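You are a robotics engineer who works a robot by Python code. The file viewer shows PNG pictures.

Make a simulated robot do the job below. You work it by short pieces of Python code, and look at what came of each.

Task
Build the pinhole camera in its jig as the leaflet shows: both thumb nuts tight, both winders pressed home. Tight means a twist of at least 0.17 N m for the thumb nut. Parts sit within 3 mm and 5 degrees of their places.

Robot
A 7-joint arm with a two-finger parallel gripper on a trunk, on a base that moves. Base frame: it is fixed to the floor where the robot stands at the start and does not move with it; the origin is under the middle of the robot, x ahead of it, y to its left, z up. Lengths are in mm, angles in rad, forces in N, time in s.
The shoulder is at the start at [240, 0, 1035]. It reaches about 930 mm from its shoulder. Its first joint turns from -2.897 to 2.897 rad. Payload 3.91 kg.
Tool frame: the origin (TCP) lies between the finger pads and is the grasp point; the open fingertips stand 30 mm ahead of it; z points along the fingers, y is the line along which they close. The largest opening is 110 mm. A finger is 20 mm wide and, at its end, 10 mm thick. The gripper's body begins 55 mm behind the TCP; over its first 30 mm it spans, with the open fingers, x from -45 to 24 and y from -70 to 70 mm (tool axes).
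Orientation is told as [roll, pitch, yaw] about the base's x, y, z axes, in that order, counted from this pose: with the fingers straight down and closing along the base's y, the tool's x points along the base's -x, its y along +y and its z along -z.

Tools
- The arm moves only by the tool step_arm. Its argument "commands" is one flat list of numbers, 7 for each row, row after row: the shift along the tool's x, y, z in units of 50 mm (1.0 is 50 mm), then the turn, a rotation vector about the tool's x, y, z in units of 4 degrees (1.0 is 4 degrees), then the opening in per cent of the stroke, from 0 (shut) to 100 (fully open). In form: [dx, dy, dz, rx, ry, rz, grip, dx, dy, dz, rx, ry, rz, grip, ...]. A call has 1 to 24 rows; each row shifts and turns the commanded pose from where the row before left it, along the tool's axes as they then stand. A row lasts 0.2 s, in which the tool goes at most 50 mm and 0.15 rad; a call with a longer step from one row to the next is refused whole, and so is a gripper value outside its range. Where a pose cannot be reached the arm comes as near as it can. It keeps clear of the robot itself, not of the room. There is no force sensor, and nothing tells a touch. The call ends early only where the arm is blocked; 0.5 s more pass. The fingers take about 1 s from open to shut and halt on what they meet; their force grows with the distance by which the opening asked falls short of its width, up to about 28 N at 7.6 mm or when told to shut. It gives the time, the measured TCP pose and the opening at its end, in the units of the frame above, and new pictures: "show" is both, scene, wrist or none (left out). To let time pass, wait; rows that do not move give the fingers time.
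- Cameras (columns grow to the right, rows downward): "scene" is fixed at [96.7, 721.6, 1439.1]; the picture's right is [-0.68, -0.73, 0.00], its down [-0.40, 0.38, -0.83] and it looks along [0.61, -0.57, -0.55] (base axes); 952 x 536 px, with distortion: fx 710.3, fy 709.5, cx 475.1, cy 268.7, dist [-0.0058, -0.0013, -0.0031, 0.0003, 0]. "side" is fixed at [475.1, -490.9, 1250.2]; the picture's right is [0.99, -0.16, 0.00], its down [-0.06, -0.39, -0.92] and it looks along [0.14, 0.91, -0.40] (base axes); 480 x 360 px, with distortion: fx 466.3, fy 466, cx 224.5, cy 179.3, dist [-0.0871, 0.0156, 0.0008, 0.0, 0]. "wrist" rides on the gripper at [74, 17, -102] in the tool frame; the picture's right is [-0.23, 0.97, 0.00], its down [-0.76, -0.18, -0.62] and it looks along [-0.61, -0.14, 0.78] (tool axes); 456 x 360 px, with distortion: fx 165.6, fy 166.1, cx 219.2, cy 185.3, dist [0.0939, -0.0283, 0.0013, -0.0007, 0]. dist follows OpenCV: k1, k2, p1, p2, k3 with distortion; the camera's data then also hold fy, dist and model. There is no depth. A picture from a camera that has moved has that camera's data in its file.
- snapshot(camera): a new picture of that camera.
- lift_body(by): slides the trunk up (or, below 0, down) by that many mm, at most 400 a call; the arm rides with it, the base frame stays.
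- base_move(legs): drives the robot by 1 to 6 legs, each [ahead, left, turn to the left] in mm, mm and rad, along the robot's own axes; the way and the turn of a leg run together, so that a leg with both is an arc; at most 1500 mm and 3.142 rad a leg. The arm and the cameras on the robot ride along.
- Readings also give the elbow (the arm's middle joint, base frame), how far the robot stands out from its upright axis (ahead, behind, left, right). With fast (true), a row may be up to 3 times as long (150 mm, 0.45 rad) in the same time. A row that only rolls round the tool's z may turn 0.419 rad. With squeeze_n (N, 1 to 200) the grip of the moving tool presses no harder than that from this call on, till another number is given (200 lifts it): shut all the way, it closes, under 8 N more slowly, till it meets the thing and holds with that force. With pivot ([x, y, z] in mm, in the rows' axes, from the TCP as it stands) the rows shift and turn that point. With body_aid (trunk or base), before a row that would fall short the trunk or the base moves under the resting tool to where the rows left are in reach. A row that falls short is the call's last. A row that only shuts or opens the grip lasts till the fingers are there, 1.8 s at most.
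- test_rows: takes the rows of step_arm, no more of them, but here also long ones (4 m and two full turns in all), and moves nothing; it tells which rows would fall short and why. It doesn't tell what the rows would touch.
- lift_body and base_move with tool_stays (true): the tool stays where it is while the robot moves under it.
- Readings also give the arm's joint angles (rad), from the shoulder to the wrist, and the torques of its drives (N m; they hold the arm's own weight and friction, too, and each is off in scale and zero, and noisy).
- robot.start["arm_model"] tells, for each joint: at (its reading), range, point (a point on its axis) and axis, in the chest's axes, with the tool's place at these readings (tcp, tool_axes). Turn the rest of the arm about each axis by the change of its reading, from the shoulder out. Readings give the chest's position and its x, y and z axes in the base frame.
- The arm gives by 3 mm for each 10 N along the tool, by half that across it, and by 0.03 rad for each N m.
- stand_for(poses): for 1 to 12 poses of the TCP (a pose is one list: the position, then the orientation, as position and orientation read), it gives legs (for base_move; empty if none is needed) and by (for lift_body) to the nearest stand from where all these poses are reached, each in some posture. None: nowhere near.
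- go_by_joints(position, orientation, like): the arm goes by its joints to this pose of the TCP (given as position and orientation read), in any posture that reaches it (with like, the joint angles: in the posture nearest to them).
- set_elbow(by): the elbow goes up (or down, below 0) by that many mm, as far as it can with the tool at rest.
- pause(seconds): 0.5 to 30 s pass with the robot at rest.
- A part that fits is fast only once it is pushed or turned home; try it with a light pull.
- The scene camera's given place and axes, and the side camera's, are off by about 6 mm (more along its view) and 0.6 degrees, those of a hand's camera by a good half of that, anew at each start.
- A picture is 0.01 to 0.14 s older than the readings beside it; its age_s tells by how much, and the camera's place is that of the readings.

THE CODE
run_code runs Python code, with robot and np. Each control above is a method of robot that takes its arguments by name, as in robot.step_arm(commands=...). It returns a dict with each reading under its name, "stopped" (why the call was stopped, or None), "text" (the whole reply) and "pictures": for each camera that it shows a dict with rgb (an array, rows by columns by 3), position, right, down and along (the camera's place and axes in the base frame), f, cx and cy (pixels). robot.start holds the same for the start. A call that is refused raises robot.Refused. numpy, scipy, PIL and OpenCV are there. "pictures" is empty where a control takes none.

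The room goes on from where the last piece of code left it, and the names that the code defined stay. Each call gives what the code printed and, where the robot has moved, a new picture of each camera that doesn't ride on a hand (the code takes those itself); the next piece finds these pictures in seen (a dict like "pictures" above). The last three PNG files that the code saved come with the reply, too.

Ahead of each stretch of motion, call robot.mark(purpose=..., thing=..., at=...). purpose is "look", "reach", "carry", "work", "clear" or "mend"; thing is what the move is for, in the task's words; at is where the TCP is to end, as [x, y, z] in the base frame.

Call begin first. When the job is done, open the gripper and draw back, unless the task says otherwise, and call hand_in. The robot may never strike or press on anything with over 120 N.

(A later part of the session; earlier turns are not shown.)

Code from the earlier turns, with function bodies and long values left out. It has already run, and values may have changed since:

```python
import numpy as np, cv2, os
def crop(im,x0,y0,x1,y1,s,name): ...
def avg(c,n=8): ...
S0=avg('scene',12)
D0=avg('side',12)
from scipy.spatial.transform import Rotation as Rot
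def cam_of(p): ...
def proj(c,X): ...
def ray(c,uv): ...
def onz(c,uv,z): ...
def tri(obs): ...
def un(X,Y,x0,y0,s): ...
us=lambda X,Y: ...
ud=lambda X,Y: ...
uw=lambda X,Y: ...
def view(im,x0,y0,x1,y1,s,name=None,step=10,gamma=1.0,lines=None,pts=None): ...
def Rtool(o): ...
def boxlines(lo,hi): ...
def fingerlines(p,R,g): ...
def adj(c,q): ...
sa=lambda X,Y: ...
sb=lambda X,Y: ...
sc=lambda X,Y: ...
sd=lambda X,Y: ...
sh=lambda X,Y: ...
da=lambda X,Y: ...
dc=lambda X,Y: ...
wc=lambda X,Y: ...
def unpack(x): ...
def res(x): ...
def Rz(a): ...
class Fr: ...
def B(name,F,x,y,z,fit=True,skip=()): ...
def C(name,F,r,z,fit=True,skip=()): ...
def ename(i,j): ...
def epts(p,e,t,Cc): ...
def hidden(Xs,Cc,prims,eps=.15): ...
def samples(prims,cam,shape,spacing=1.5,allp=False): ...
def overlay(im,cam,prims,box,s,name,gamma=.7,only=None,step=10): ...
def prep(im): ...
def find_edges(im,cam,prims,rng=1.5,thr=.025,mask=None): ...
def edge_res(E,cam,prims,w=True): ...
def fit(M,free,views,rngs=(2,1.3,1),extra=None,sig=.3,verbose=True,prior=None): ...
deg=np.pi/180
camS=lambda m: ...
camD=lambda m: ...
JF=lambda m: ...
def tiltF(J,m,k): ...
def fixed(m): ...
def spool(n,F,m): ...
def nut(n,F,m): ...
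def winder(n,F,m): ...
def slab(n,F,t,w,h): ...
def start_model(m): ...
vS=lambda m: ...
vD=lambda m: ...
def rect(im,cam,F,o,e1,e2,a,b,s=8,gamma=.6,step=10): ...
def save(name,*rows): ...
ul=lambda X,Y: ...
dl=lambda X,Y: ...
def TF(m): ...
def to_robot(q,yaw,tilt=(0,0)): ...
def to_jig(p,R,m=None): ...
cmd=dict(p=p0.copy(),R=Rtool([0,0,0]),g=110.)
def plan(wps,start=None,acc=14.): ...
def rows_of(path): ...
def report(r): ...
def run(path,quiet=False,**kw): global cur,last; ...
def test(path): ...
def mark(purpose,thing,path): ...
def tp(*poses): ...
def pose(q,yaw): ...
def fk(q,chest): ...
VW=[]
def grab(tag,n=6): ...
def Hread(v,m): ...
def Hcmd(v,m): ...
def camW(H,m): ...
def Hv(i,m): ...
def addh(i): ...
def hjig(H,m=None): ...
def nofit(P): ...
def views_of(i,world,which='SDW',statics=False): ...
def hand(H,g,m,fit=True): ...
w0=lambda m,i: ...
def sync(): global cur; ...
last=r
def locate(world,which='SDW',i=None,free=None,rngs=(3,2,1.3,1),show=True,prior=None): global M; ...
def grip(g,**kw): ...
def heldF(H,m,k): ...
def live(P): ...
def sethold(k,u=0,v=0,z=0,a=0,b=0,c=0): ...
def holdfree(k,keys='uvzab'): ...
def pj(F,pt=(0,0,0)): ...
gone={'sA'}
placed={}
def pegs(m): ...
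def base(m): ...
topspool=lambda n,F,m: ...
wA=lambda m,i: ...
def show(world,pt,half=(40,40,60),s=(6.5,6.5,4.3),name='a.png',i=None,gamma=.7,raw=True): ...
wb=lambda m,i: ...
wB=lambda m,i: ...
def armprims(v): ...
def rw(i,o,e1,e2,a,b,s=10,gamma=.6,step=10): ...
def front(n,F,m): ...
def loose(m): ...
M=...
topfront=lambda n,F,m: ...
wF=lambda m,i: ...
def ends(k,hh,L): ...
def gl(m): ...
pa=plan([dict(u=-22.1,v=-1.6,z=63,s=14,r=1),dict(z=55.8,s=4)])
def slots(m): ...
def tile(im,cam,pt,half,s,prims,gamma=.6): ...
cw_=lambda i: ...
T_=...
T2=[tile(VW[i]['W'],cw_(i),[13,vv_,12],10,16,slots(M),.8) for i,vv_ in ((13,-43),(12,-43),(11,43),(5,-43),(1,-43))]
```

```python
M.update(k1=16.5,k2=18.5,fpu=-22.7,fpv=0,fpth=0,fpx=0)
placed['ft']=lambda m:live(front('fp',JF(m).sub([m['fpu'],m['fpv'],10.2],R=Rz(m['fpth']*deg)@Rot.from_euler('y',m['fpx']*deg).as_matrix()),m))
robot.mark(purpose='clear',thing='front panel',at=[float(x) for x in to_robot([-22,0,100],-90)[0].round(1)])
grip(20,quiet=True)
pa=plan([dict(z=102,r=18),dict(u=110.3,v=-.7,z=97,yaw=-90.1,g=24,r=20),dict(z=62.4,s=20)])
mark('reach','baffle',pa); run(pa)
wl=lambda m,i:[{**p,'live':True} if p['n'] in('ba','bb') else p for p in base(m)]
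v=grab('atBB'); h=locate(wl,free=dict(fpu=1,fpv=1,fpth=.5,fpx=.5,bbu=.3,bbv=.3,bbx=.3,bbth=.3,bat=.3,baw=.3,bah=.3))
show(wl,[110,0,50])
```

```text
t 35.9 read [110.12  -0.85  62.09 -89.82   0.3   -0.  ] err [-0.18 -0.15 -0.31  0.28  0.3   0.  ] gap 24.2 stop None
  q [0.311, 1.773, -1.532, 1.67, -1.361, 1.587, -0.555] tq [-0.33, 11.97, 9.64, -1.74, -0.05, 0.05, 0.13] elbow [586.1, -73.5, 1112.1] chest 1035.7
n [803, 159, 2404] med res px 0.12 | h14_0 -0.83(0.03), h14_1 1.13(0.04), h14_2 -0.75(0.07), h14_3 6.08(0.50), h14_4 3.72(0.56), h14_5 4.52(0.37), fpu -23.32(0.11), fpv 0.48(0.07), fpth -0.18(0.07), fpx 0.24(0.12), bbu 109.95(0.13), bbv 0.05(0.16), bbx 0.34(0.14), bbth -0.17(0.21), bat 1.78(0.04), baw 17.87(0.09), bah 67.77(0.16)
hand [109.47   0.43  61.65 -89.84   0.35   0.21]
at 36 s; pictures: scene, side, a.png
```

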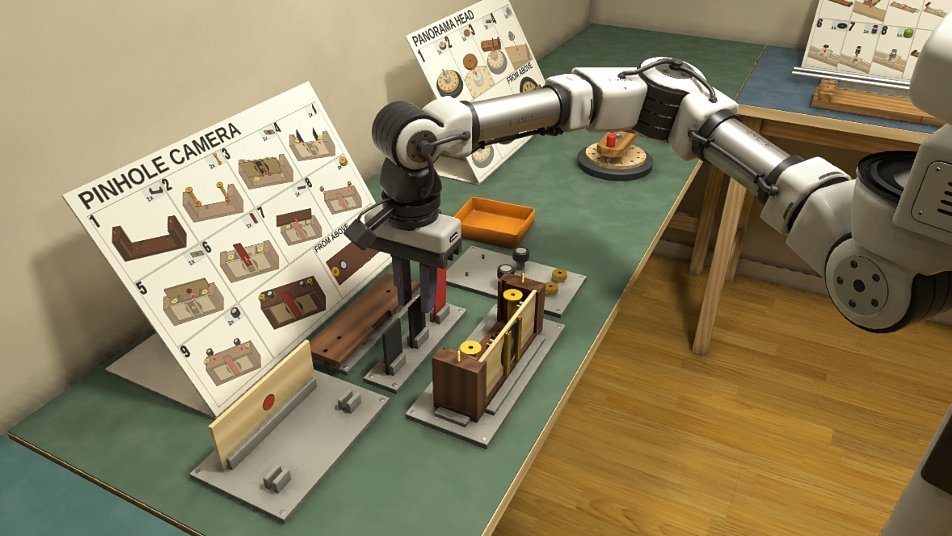

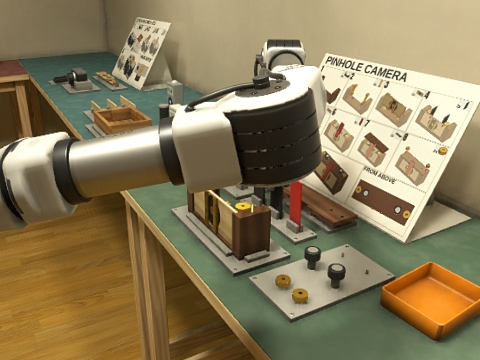

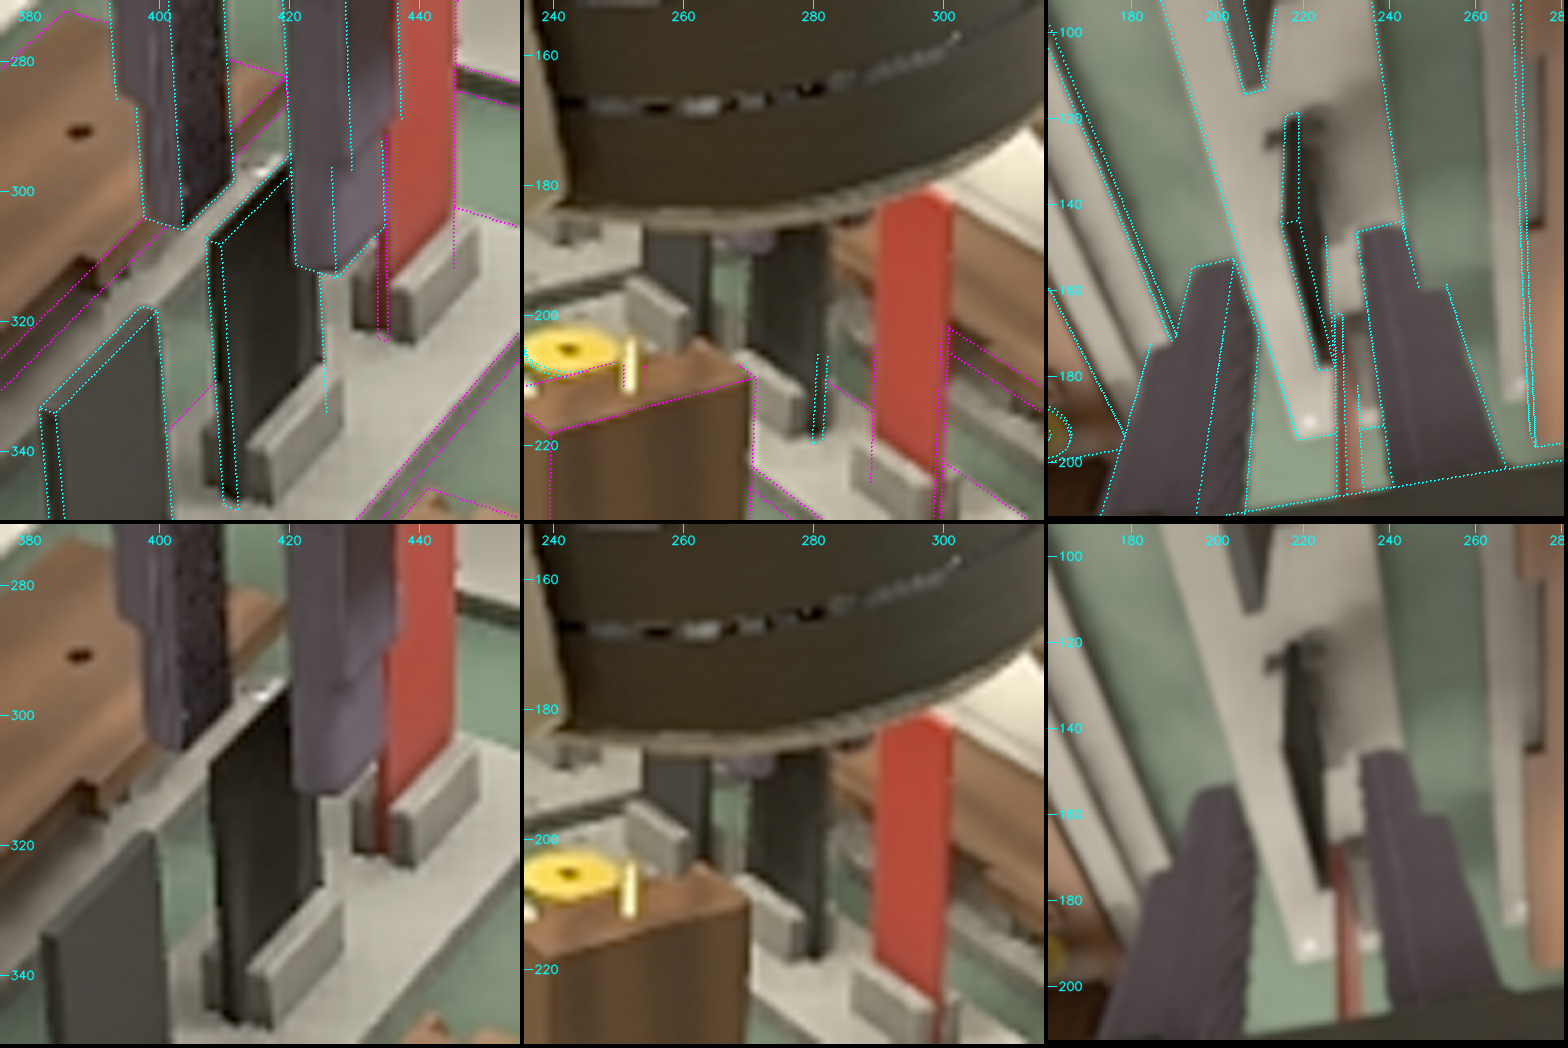

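```python
grip(0,quiet=True); print(last['finger_gap'])
pa=plan([dict(z=82,s=16,r=4),dict(z=157,yaw=-110,r=35),dict(u=-.3,v=-43.4,yaw=-180,r=10),dict(z=144.5,s=12)])
print(len(pa)); mark('carry','baffle',pa); run(pa)
gone.add('bb'); sethold('bb',0,-.4,6.1)
topbaf=lambda n,F,m:[B(n,F,(-m['bat'],m['bat']),(-m['baw'],m['baw']),(-m['bah'],0))]
wbb=lambda m,i:base(m)+live(topbaf('bb',heldF(Hv(i,m),m,'bb'),m))
v=grab('hovRibR'); h=locate(wbb,free={**holdfree('bb','uvzabc'),'fpu':.5,'fpv':.5,'fpth':.3,'fpx':.3}); ends('bb',M['bah'],M['baw'])
show(wbb,[-5,-43,95],half=(45,45,55),s=(5.7,5.7,4.7))
```

```text
2.8
18
t 40.5 read [  -0.5   -44.47  144.76 -179.78   -0.05   -0.12] err [-0.2  -1.07  0.26  0.22 -0.05 -0.12] gap 2.8 stop None
  q [0.59, 1.904, -1.304, 2.009, -1.159, 1.658, 1.131] tq [0.13, 9.56, 8.26, -3.64, -0.12, 0.06, -0.01] elbow [540.6, -160.9, 1161.4] chest 1034.1
n [636, 95, 2604] med res px 0.13 | h15_0 -0.40(0.05), h15_1 0.43(0.08), h15_2 -0.02(0.07), h15_3 -0.87(0.47), h15_4 -4.51(0.41), h15_5 4.28(0.21), bb_u 0.55(0.16), bb_v 0.39(0.20), bb_z 6.43(0.27), bb_a -1.00(0.29), bb_b 0.22(0.25), bb_c 1.05(0.50), fpu -23.19(0.12), fpv 0.07(0.15), fpth -0.21(0.08), fpx 0.19(0.12)
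hand [  -0.7   -42.97  144.48 -179.75   -0.05   -0.26]
top [ -0.33 -43.51 150.91  -0.45   0.71 -88.7 ] 
bottom L [ 16.64 -42.92  82.91] R [-19.08 -43.72  83.38] mid [ -1.22 -43.32  83.15]
at 41 s; pictures: scene, side, a.png
```

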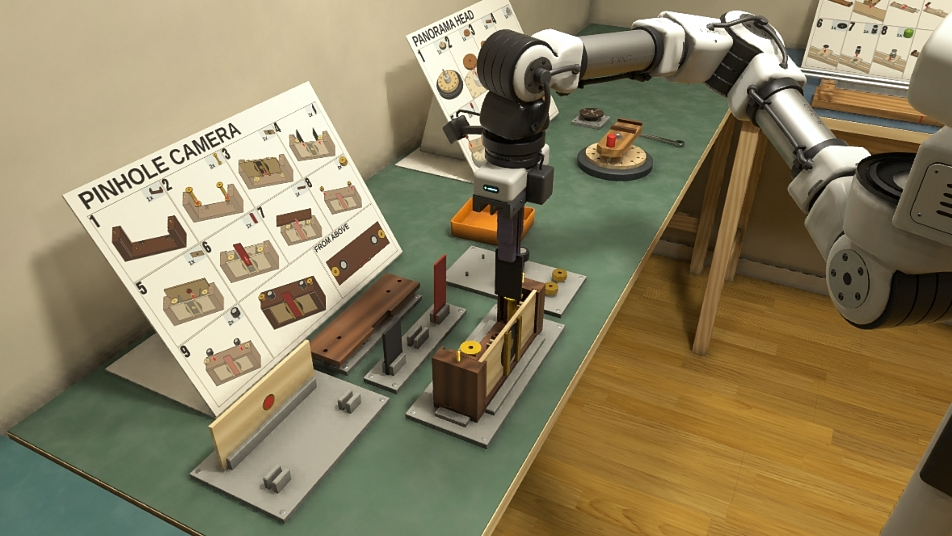

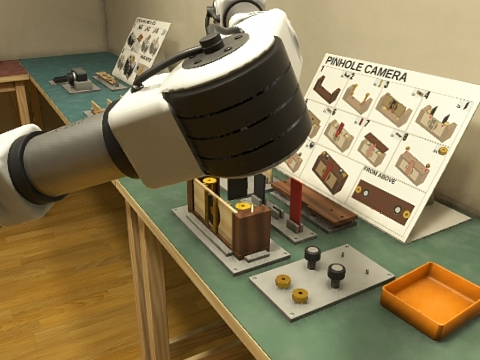

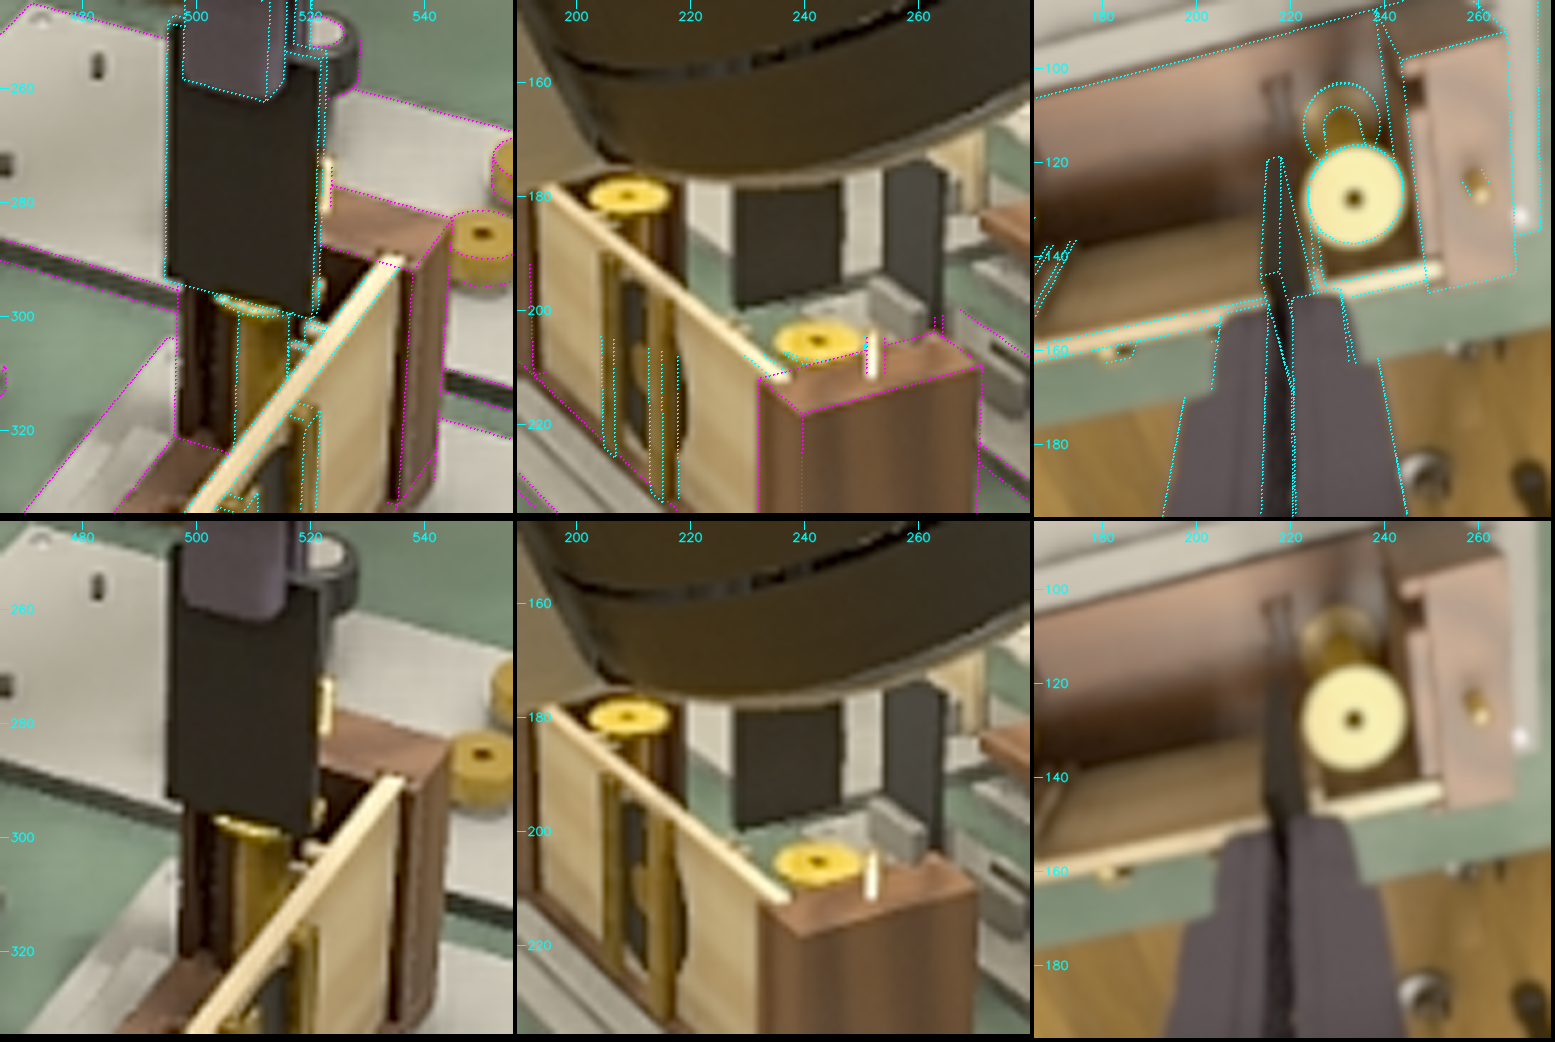

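```python
def views_of(i,world,which='SDW',statics=False):
    v=VW[i]; g=v['rd']['finger_gap']; A=armprims(v); out=[]
    def fx(k,cf):
        mk_=v.get('mask'+k)
        def f(m):
            W=world(m,i); H=Hv(i,m)
            P=[p if (statics or p.get('live')) else {**p,'fit':False} for p in W]+hand(H,g,m)
            return (v[k],cf(m),P,mk_) if mk_ else (v[k],cf(m),P+A)
        return f
    if 'S' in which: out.append(fx('S',camS))
    if 'D' in which: out.append(fx('D',camD))
    def fw(m):
        H=Hv(i,m); return v['W'],camW(H,m),world(m,i)+hand(H,g,m)[:-2]
    if 'W' in which: out.append(fw)
    return out
def show(world,pt,half=(40,40,60),s=(6.5,6.5,4.3),name='a.png',i=None,gamma=.7,raw=True):
    i=len(VW)-1 if i is None else i; row=[];row2=[]
    for vf,hf,sc_ in zip(views_of(i,world),half,s):
        im,cam,pr=vf(M)[:3]; c=np.round(proj(cam,JF(M)(pt))[0]).astype(int)
        x0=int(np.clip(c[0]-hf,0,im.shape[1]-2*hf)); y0=int(np.clip(c[1]-hf,0,im.shape[0]-2*hf)); bx=(x0,y0,x0+2*hf,y0+2*hf)
        row.append(overlay(im,cam,pr,bx,sc_,None,gamma=gamma,step=20)); row2.append(view(im,*bx,sc_,None,gamma=gamma,step=20))
    save(name,*([row,row2] if raw else [row]))
VW[-1]['maskD']=lambda q:q[:,1]>179
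def flatfree(k): return {k+'_u':.2,k+'_v':1.5,k+'_z':1.5,k+'_a':2,k+'_b':.25,k+'_c':.25}
def flatprior(k): return {k+'_u':.08,k+'_b':0,k+'_c':0}
h=locate(wbb,free={**flatfree('bb'),'fpu':.5,'fpv':.5,'fpth':.3,'fpx':.3},prior=flatprior('bb'),rngs=(1.5,1,1)); ends('bb',M['bah'],M['baw'])
show(wbb,[-5,-43,95],half=(30,25,30),s=(8.5,10,8.5),gamma=.5)
```

```text
n [641, 260, 2586] med res px 0.13 | h15_0 -0.41(0.05), h15_1 0.47(0.08), h15_2 -0.03(0.07), h15_3 -1.06(0.46), h15_4 -4.64(0.40), h15_5 4.31(0.22), bb_u 0.20(0.11), bb_v 0.29(0.20), bb_z 6.25(0.21), bb_a -0.88(0.27), bb_b -0.13(0.15), bb_c 0.07(0.22), fpu -23.13(0.11), fpv -0.03(0.14), fpth -0.22(0.08), fpx 0.14(0.12)
hand [  -0.71  -42.93  144.47 -179.75   -0.06   -0.27]
top [ -0.45 -43.12 150.72  -0.63   0.33 -89.68] 
bottom L [ 16.69 -43.25  82.76] R [-19.04 -43.45  83.14] mid [ -1.17 -43.35  82.95]
at 41 s; pictures: a.png
```

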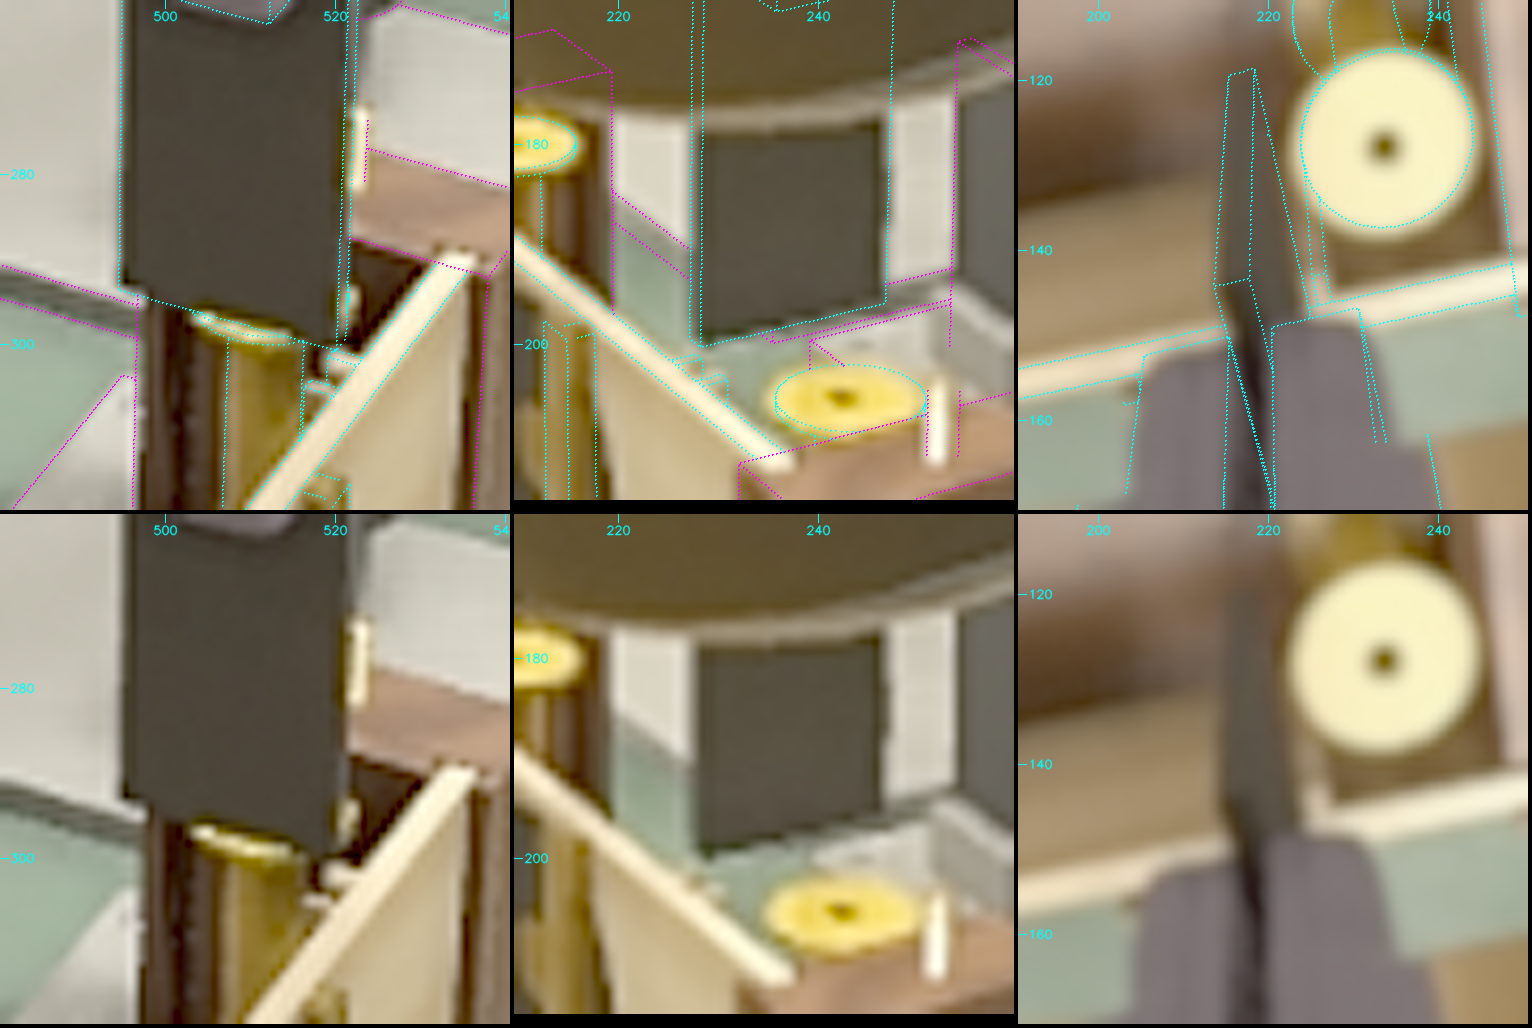

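```python
pa=plan([dict(v=-43.1,u=-.6,yaw=-180.15,z=142,s=3,r=1),dict(z=134,s=3.5)])
mark('carry','baffle',pa); run(pa)
v=grab('inRibR'); v['maskD']=lambda q:q[:,1]>186
h=locate(wbb,free={**flatfree('bb'),'fpu':.3,'fpv':.3},prior=flatprior('bb'),rngs=(2,1.3,1)); ends('bb',M['bah'],M['baw'])
show(wbb,[-5,-43,90],half=(30,25,30),s=(8.5,10,8.5),gamma=.5,raw=False)
```

```text
t 41.7 read [ -0.36 -44.19 133.66 179.76  -0.05  -0.17] err [ 0.24 -1.09 -0.34 -0.09 -0.05 -0.17] gap 2.8 stop None
  q [0.592, 1.895, -1.325, 2.026, -1.175, 1.639, 1.145] tq [-0.78, 9.5, 8.52, -3.96, -0.13, 0.04, 0.05] elbow [541.0, -161.2, 1157.2] chest 1034.2
n [592, 213, 2623] med res px 0.12 | h16_0 -0.84(0.05), h16_1 0.69(0.07), h16_2 -0.38(0.06), h16_3 -0.66(0.43), h16_4 -4.91(0.40), h16_5 -1.22(0.21), bb_u 0.15(0.10), bb_v 0.07(0.21), bb_z 5.71(0.25), bb_a -0.35(0.29), bb_b -0.16(0.17), bb_c 0.03(0.22), fpu -23.11(0.05), fpv -0.05(0.13)
hand [ -1.44 -42.41 133.62 179.78  -0.04  -0.28]
top [ -1.4  -42.56 139.33  -0.21  -0.1  -90.19] 
bottom L [ 16.38 -42.86  71.54] R [-19.36 -42.73  71.58] mid [ -1.49 -42.79  71.56]
at 42 s; pictures: scene, side, a.png
```

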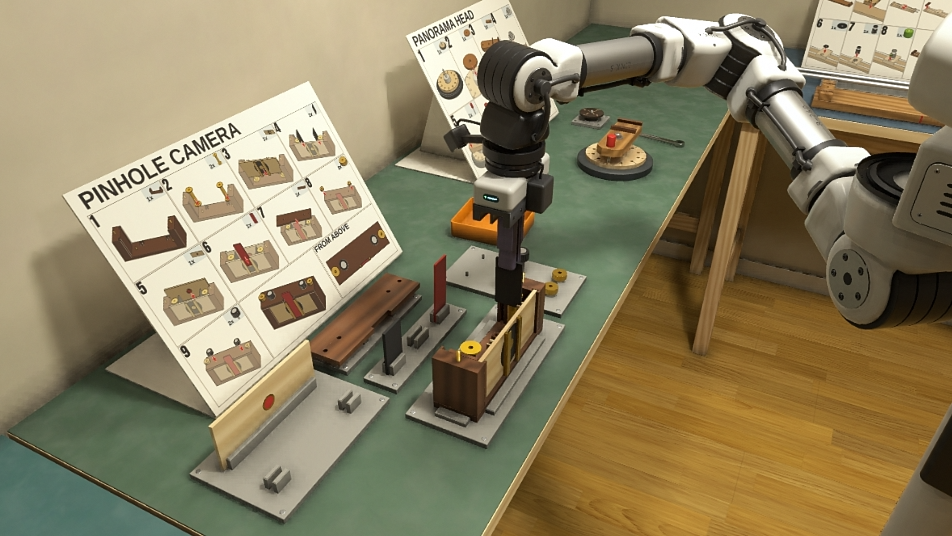

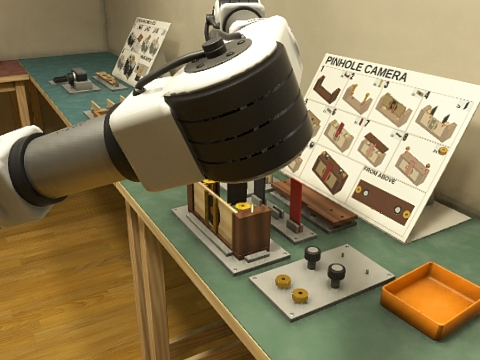

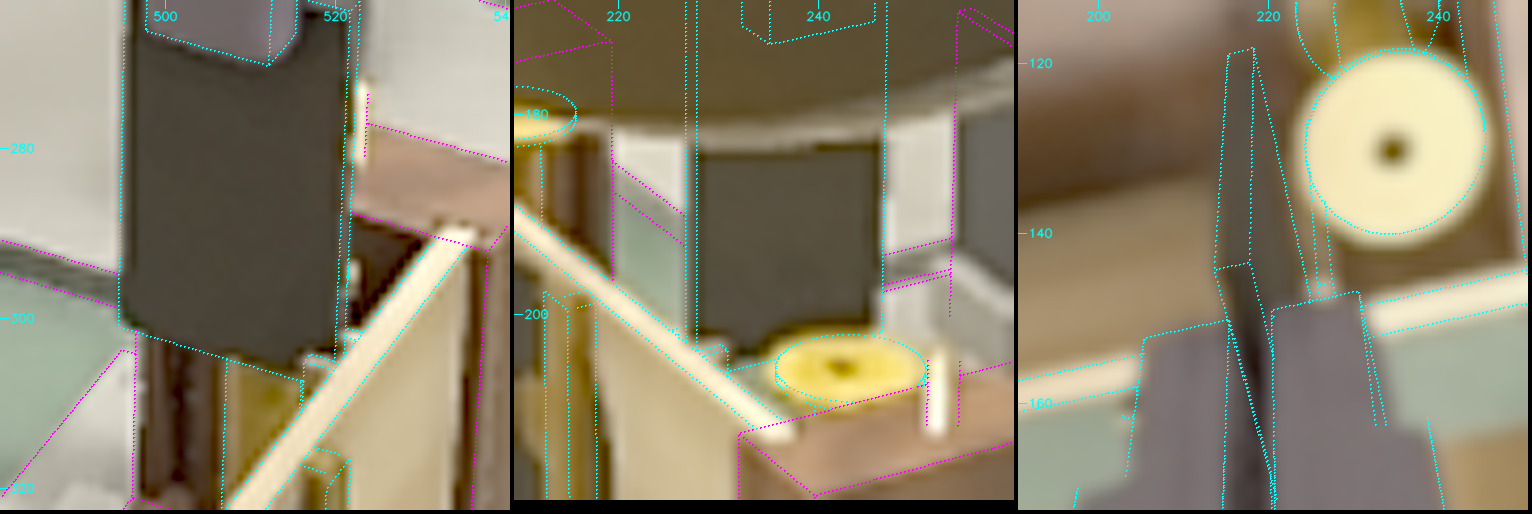

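```python
pa=plan([dict(u=-1.2,v=-43.5,tv=-.2,yaw=-180.05,z=84,s=14,r=1),dict(z=77.5,s=4)])
mark('carry','baffle',pa); run(pa)
v=grab('lowRibR')
h=locate(wbb,free={**flatfree('bb'),'fpu':.3,'fpv':.3},prior=flatprior('bb'),rngs=(2,1.3,1)); ends('bb',M['bah'],M['baw'])
show(lambda m,i:wbb(m,i)+slots(m),[0,-43,45],half=(35,25,35),s=(7.4,10,7.4),gamma=.5)
```

```text
t 43.3 read [ -1.66 -45.6   77.16 179.76  -0.05  -0.17] err [-0.46 -2.1  -0.34 -0.19 -0.05  0.03] gap 2.8 stop None
  q [0.592, 1.836, -1.433, 2.087, -1.276, 1.557, 1.168] tq [0.2, 9.36, 8.47, -2.52, -0.13, 0.04, 0.05] elbow [545.8, -165.7, 1135.8] chest 1034.2
n [518, 0, 3108] med res px 0.11 | h17_0 -0.58(0.03), h17_1 0.30(0.04), h17_2 -0.47(0.04), h17_3 0.07(0.33), h17_4 0.07(0.47), h17_5 -3.08(0.17), bb_u 0.01(0.12), bb_v 0.06(0.27), bb_z 5.05(0.32), bb_a -0.61(0.42), bb_b 0.14(0.21), bb_c 0.04(0.24), fpu -23.11(0.06), fpv -0.24(0.14)
hand [ -1.78 -43.2   77.03 179.77   0.    -0.2 ]
top [ -1.73 -43.22  82.07  -0.21   0.44 -90.19] 
bottom L [ 15.65 -43.1   14.17] R [-20.09 -42.99  14.43] mid [ -2.22 -43.04  14.3 ]
at 43 s; pictures: scene, side, a.png
```

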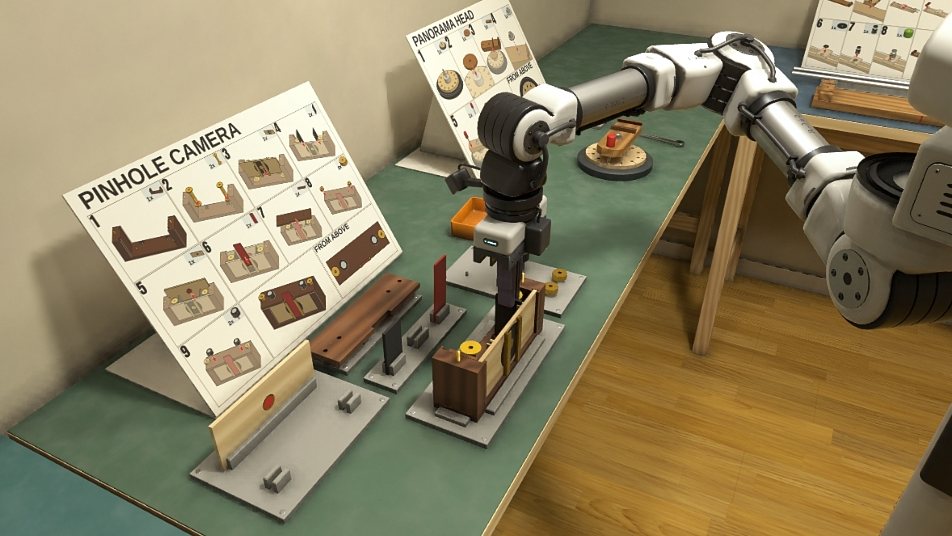

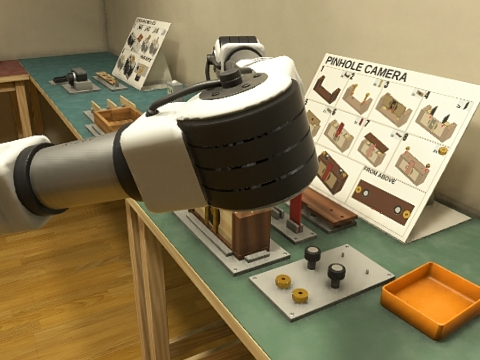

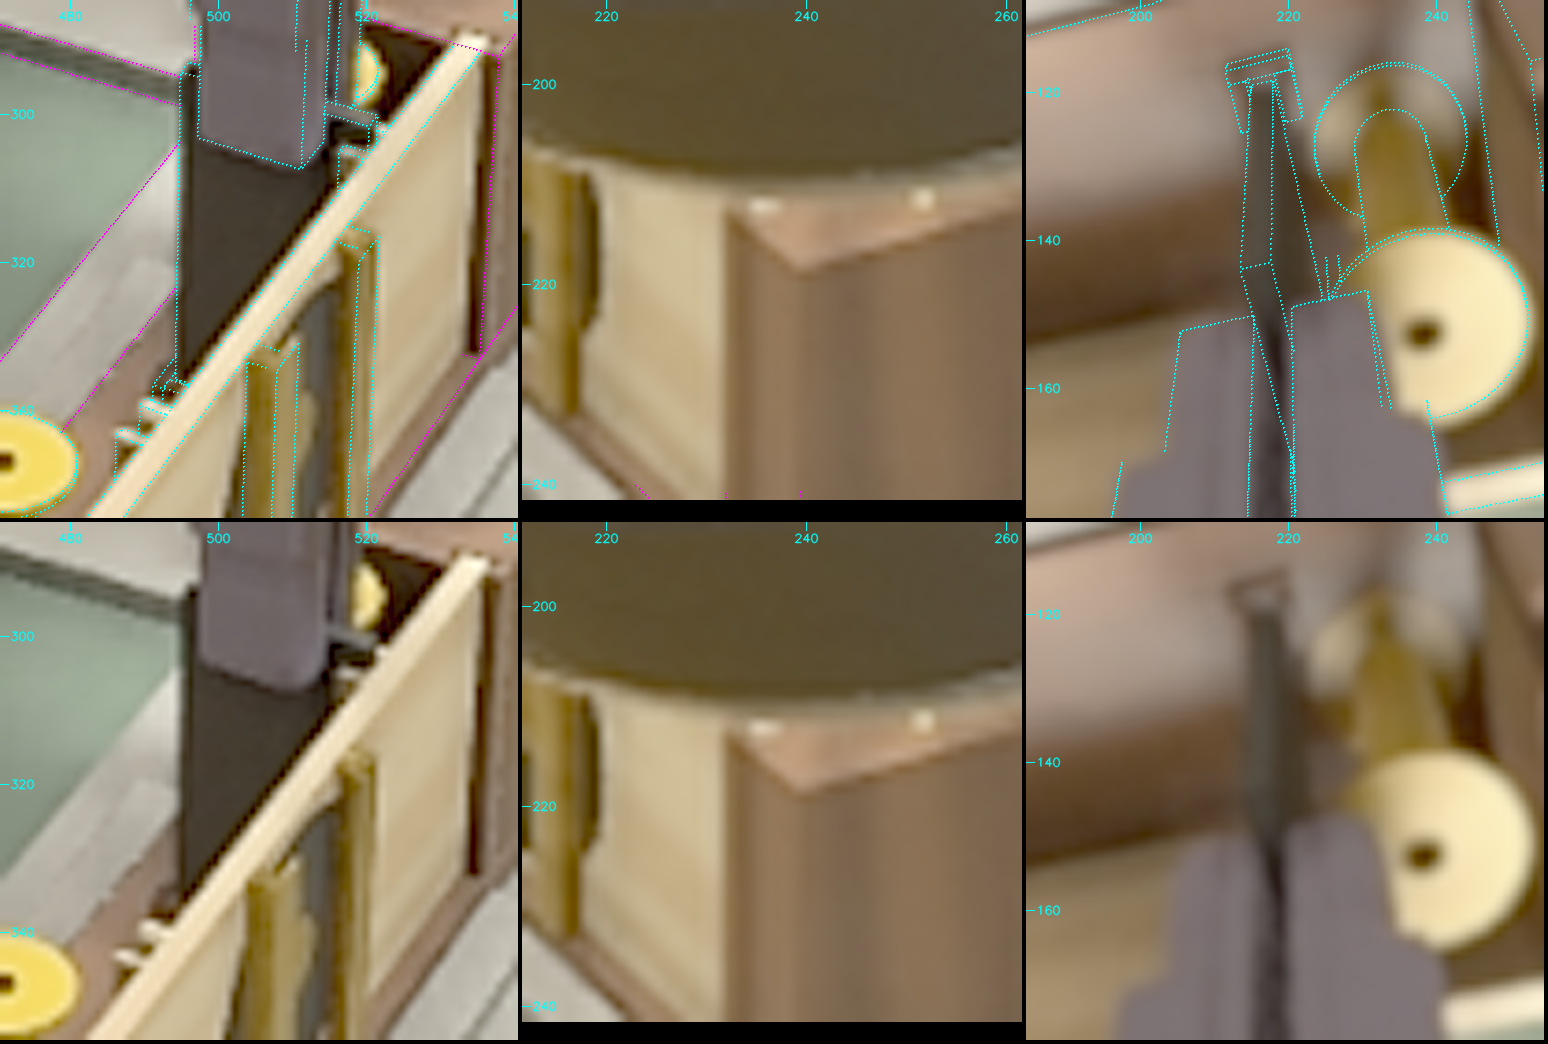

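```python
robot.mark(purpose='clear',thing='baffle',at=[float(x) for x in cmd['p'].round(1)])
grip(10)
v=grab('relR')
for k,vv_ in (('qR',-43),('qL',43)): M.update({k+'u':-2.1,k+'v':vv_,k+'z':10.2,k+'a':0,k+'b':0,k+'c':0})
def pbaf(k): return lambda m:live([B(k,JF(m).sub([m[k+'u'],m[k+'v'],m[k+'z']],R=Rot.from_rotvec(np.array([m[k+'a'],m[k+'b'],m[k+'c']])*deg).as_matrix()),(-m['baw'],m['baw']),(-m['bat'],m['bat']),(0,m['bah']),skip=('+.-','-.-','.+-','.--'))])
placed['bb']=pbaf('qR')
h=locate(wb,free=dict(qRu=.5,qRv=.5,qRz=3,qRa=.5,qRb=.5),rngs=(2,1.3,1))
show(lambda m,i:base(m)+slots(m),[0,-43,55],half=(35,25,35),s=(7.4,10,7.4),gamma=.5)
```

```text
t 44.0 read [ -1.35 -45.61  77.06 179.76  -0.05  -0.17] err [-0.15 -2.11 -0.44 -0.19 -0.05  0.03] gap 9.8 stop None
  q [0.592, 1.836, -1.435, 2.086, -1.276, 1.557, 1.168] tq [-0.35, 9.89, 8.96, -2.59, -0.09, 0.13, 0.07] elbow [545.8, -165.7, 1135.8] chest 1034.2
n [523, 0, 3052] med res px 0.11 | h18_0 -0.31(0.03), h18_1 0.37(0.04), h18_2 -0.57(0.04), h18_3 0.08(0.33), h18_4 -0.58(0.48), h18_5 -3.36(0.18), qRu -2.17(0.26), qRv -43.07(0.30), qRz 10.06(0.32), qRa 0.40(0.28), qRb 0.27(0.34)
hand [ -1.51 -43.13  76.93 179.76   0.    -0.23]
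at 44 s; pictures: scene, side, a.png
```

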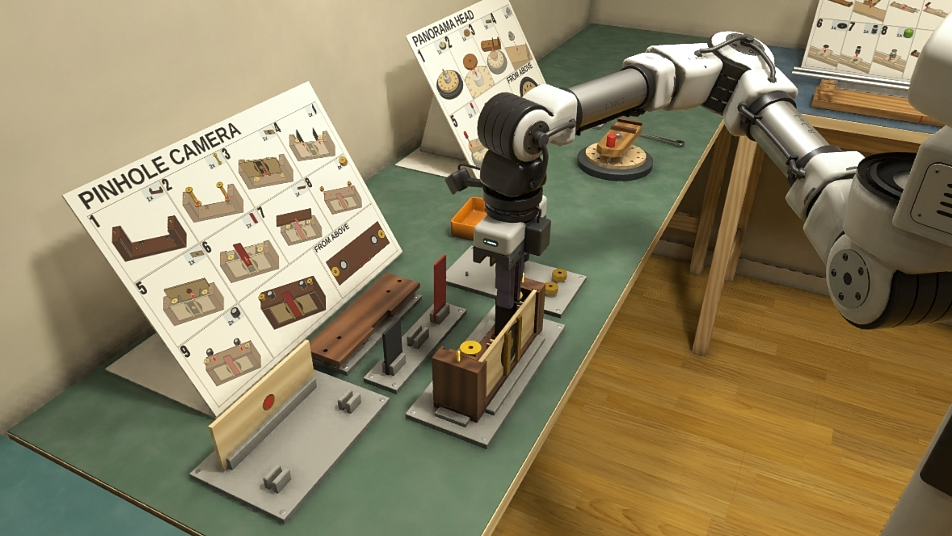

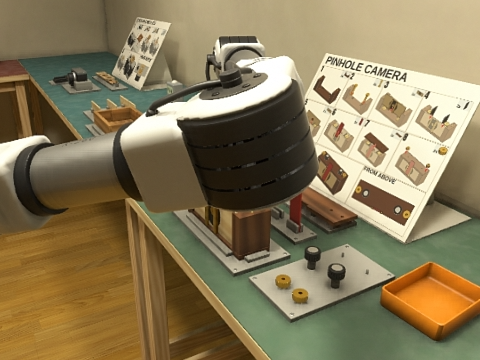

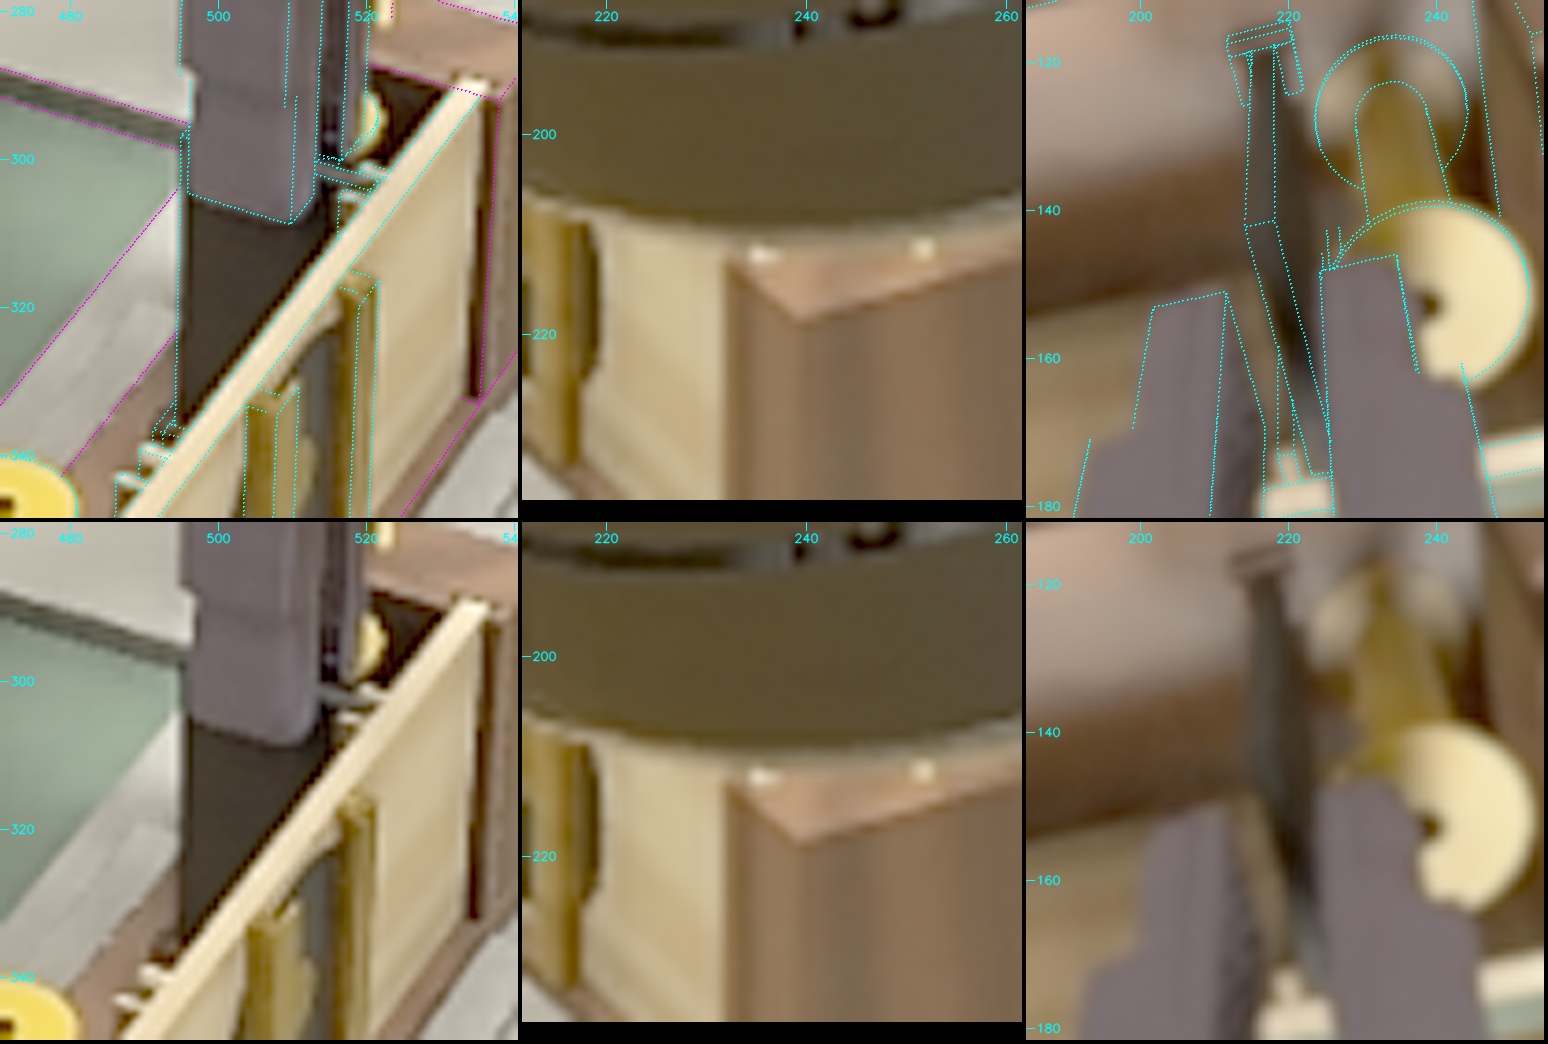

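```python
pa=plan([dict(z=104,r=18),dict(u=110.7,v=58.9,z=97,yaw=-90.1,tv=0,g=24,r=20),dict(z=62.6,s=20)])
mark('reach','baffle',pa); run(pa)
v=grab('atBA'); h=locate(wl,free=dict(fpu=.3,fpv=.3,bau=.3,bav=.3,bax=.3,bath=.3,qRz=2,qRu=.5,qRv=.5))
show(wl,[110,60,50],raw=False)
```

```text
t 47.9 read [110.62  58.42  62.4  -89.94  -0.05   0.29] err [-0.08 -0.48 -0.2   0.16 -0.05  0.29] gap 23.8 stop None
  q [0.162, 1.7, -1.47, 1.604, -1.435, 1.669, -0.466] tq [0.17, 12.37, 9.47, -1.02, -0.12, 0.02, 0.1] elbow [600.4, -23.1, 1082.2] chest 1035.6
n [734, 156, 1817] med res px 0.11 | h19_0 -0.20(0.04), h19_1 0.30(0.04), h19_2 -0.45(0.07), h19_3 1.79(0.67), h19_4 5.70(0.58), h19_5 2.17(0.34), fpu -23.12(0.05), fpv -0.12(0.11), bau 109.93(0.14), bav 60.03(0.15), bax 0.26(0.14), bath -0.51(0.20), qRz 10.19(0.26), qRu -2.26(0.21), qRv -42.85(0.30)
hand [110.5   59.2   62.15 -89.98   0.1    0.33]
at 48 s; pictures: scene, side, a.png
```

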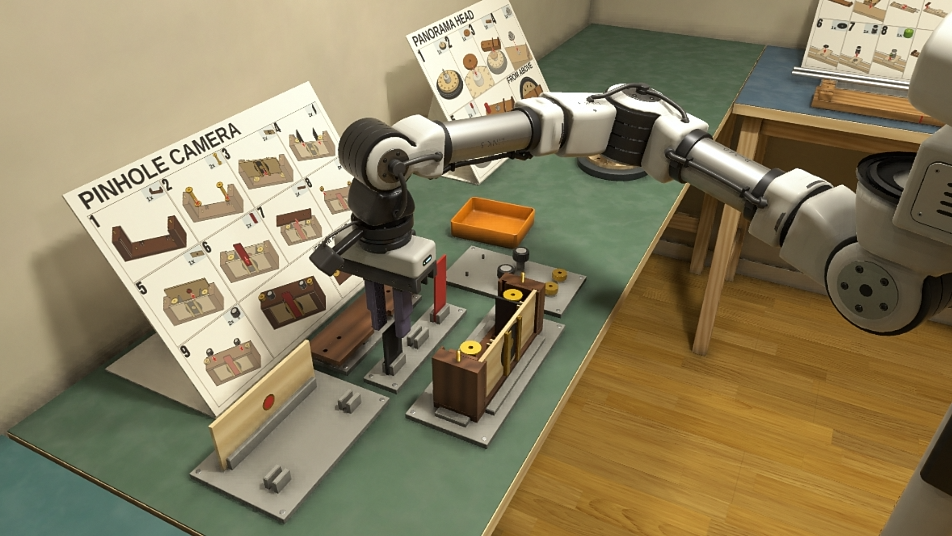

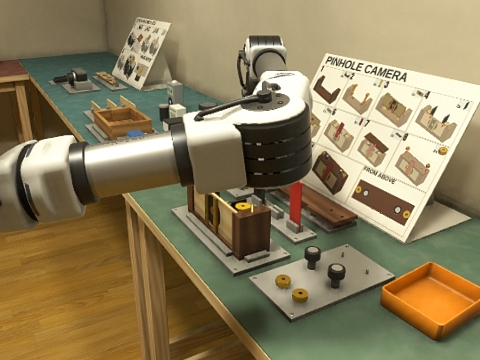

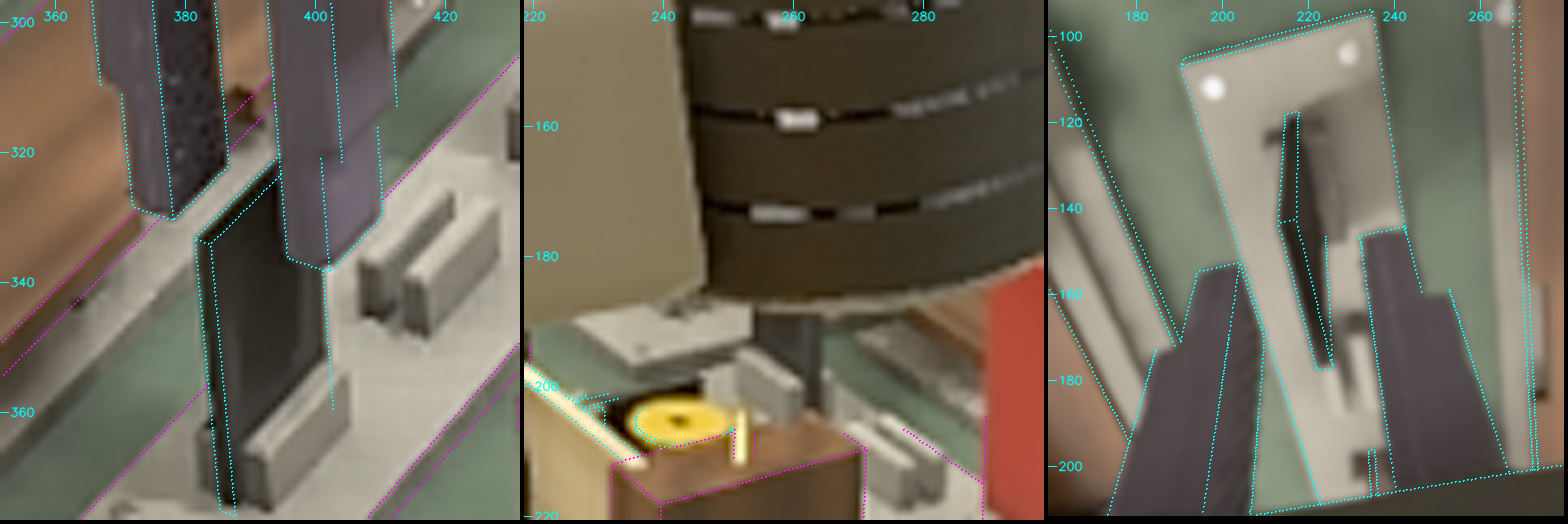

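```python
grip(0,quiet=True); print(last['finger_gap'])
pa=plan([dict(z=82,s=16,r=4),dict(z=158,yaw=-110,r=35),dict(u=-1.4,v=42.2,yaw=-180.1,r=10),dict(z=145,s=12)])
print(len(pa)); mark('carry','baffle',pa); run(pa)
gone.add('ba'); sethold('ba',0,.8,5.6)
wba=lambda m,i:base(m)+live(topbaf('ba',heldF(Hv(i,m),m,'ba'),m))
v=grab('hovRibL'); h=locate(wba,free={**flatfree('ba'),'fpu':.3,'fpv':.3,'fpth':.2},prior=flatprior('ba')); ends('ba',M['bah'],M['baw'])
show(wba,[-5,43,95],half=(35,30,35),s=(7.4,8.5,7.4),gamma=.5)
```

```text
2.8
18
t 52.7 read [  -1.32   42.37  145.58 -179.95    0.3     0.06] err [0.08 0.17 0.58 0.15 0.3  0.06] gap 2.8 stop None
  q [0.356, 1.899, -1.328, 1.944, -1.173, 1.66, 1.299] tq [-0.81, 10.43, 8.45, -3.52, -0.12, 0.21, -0.03] elbow [569.5, -84.4, 1160.9] chest 1036.0
n [714, 300, 2434] med res px 0.13 | h20_0 -0.80(0.05), h20_1 0.52(0.06), h20_2 0.60(0.07), h20_3 6.57(0.31), h20_4 -0.23(0.38), h20_5 3.80(0.23), ba_u 0.21(0.11), ba_v 0.79(0.20), ba_z 6.53(0.19), ba_a -0.01(0.28), ba_b -0.14(0.15), ba_c -0.11(0.21), fpu -23.06(0.05), fpv -0.27(0.12), fpth -0.22(0.07)
hand [  -2.2    42.72  145.6  -179.88    0.38   -0.01]
top [ -1.41  42.47 152.13   0.19   0.18 -89.99] 
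bottom L [16.47 42.75 84.35] R [-19.27  42.75  84.35] mid [-1.4  42.75 84.35]
at 53 s; pictures: scene, side, a.png
```

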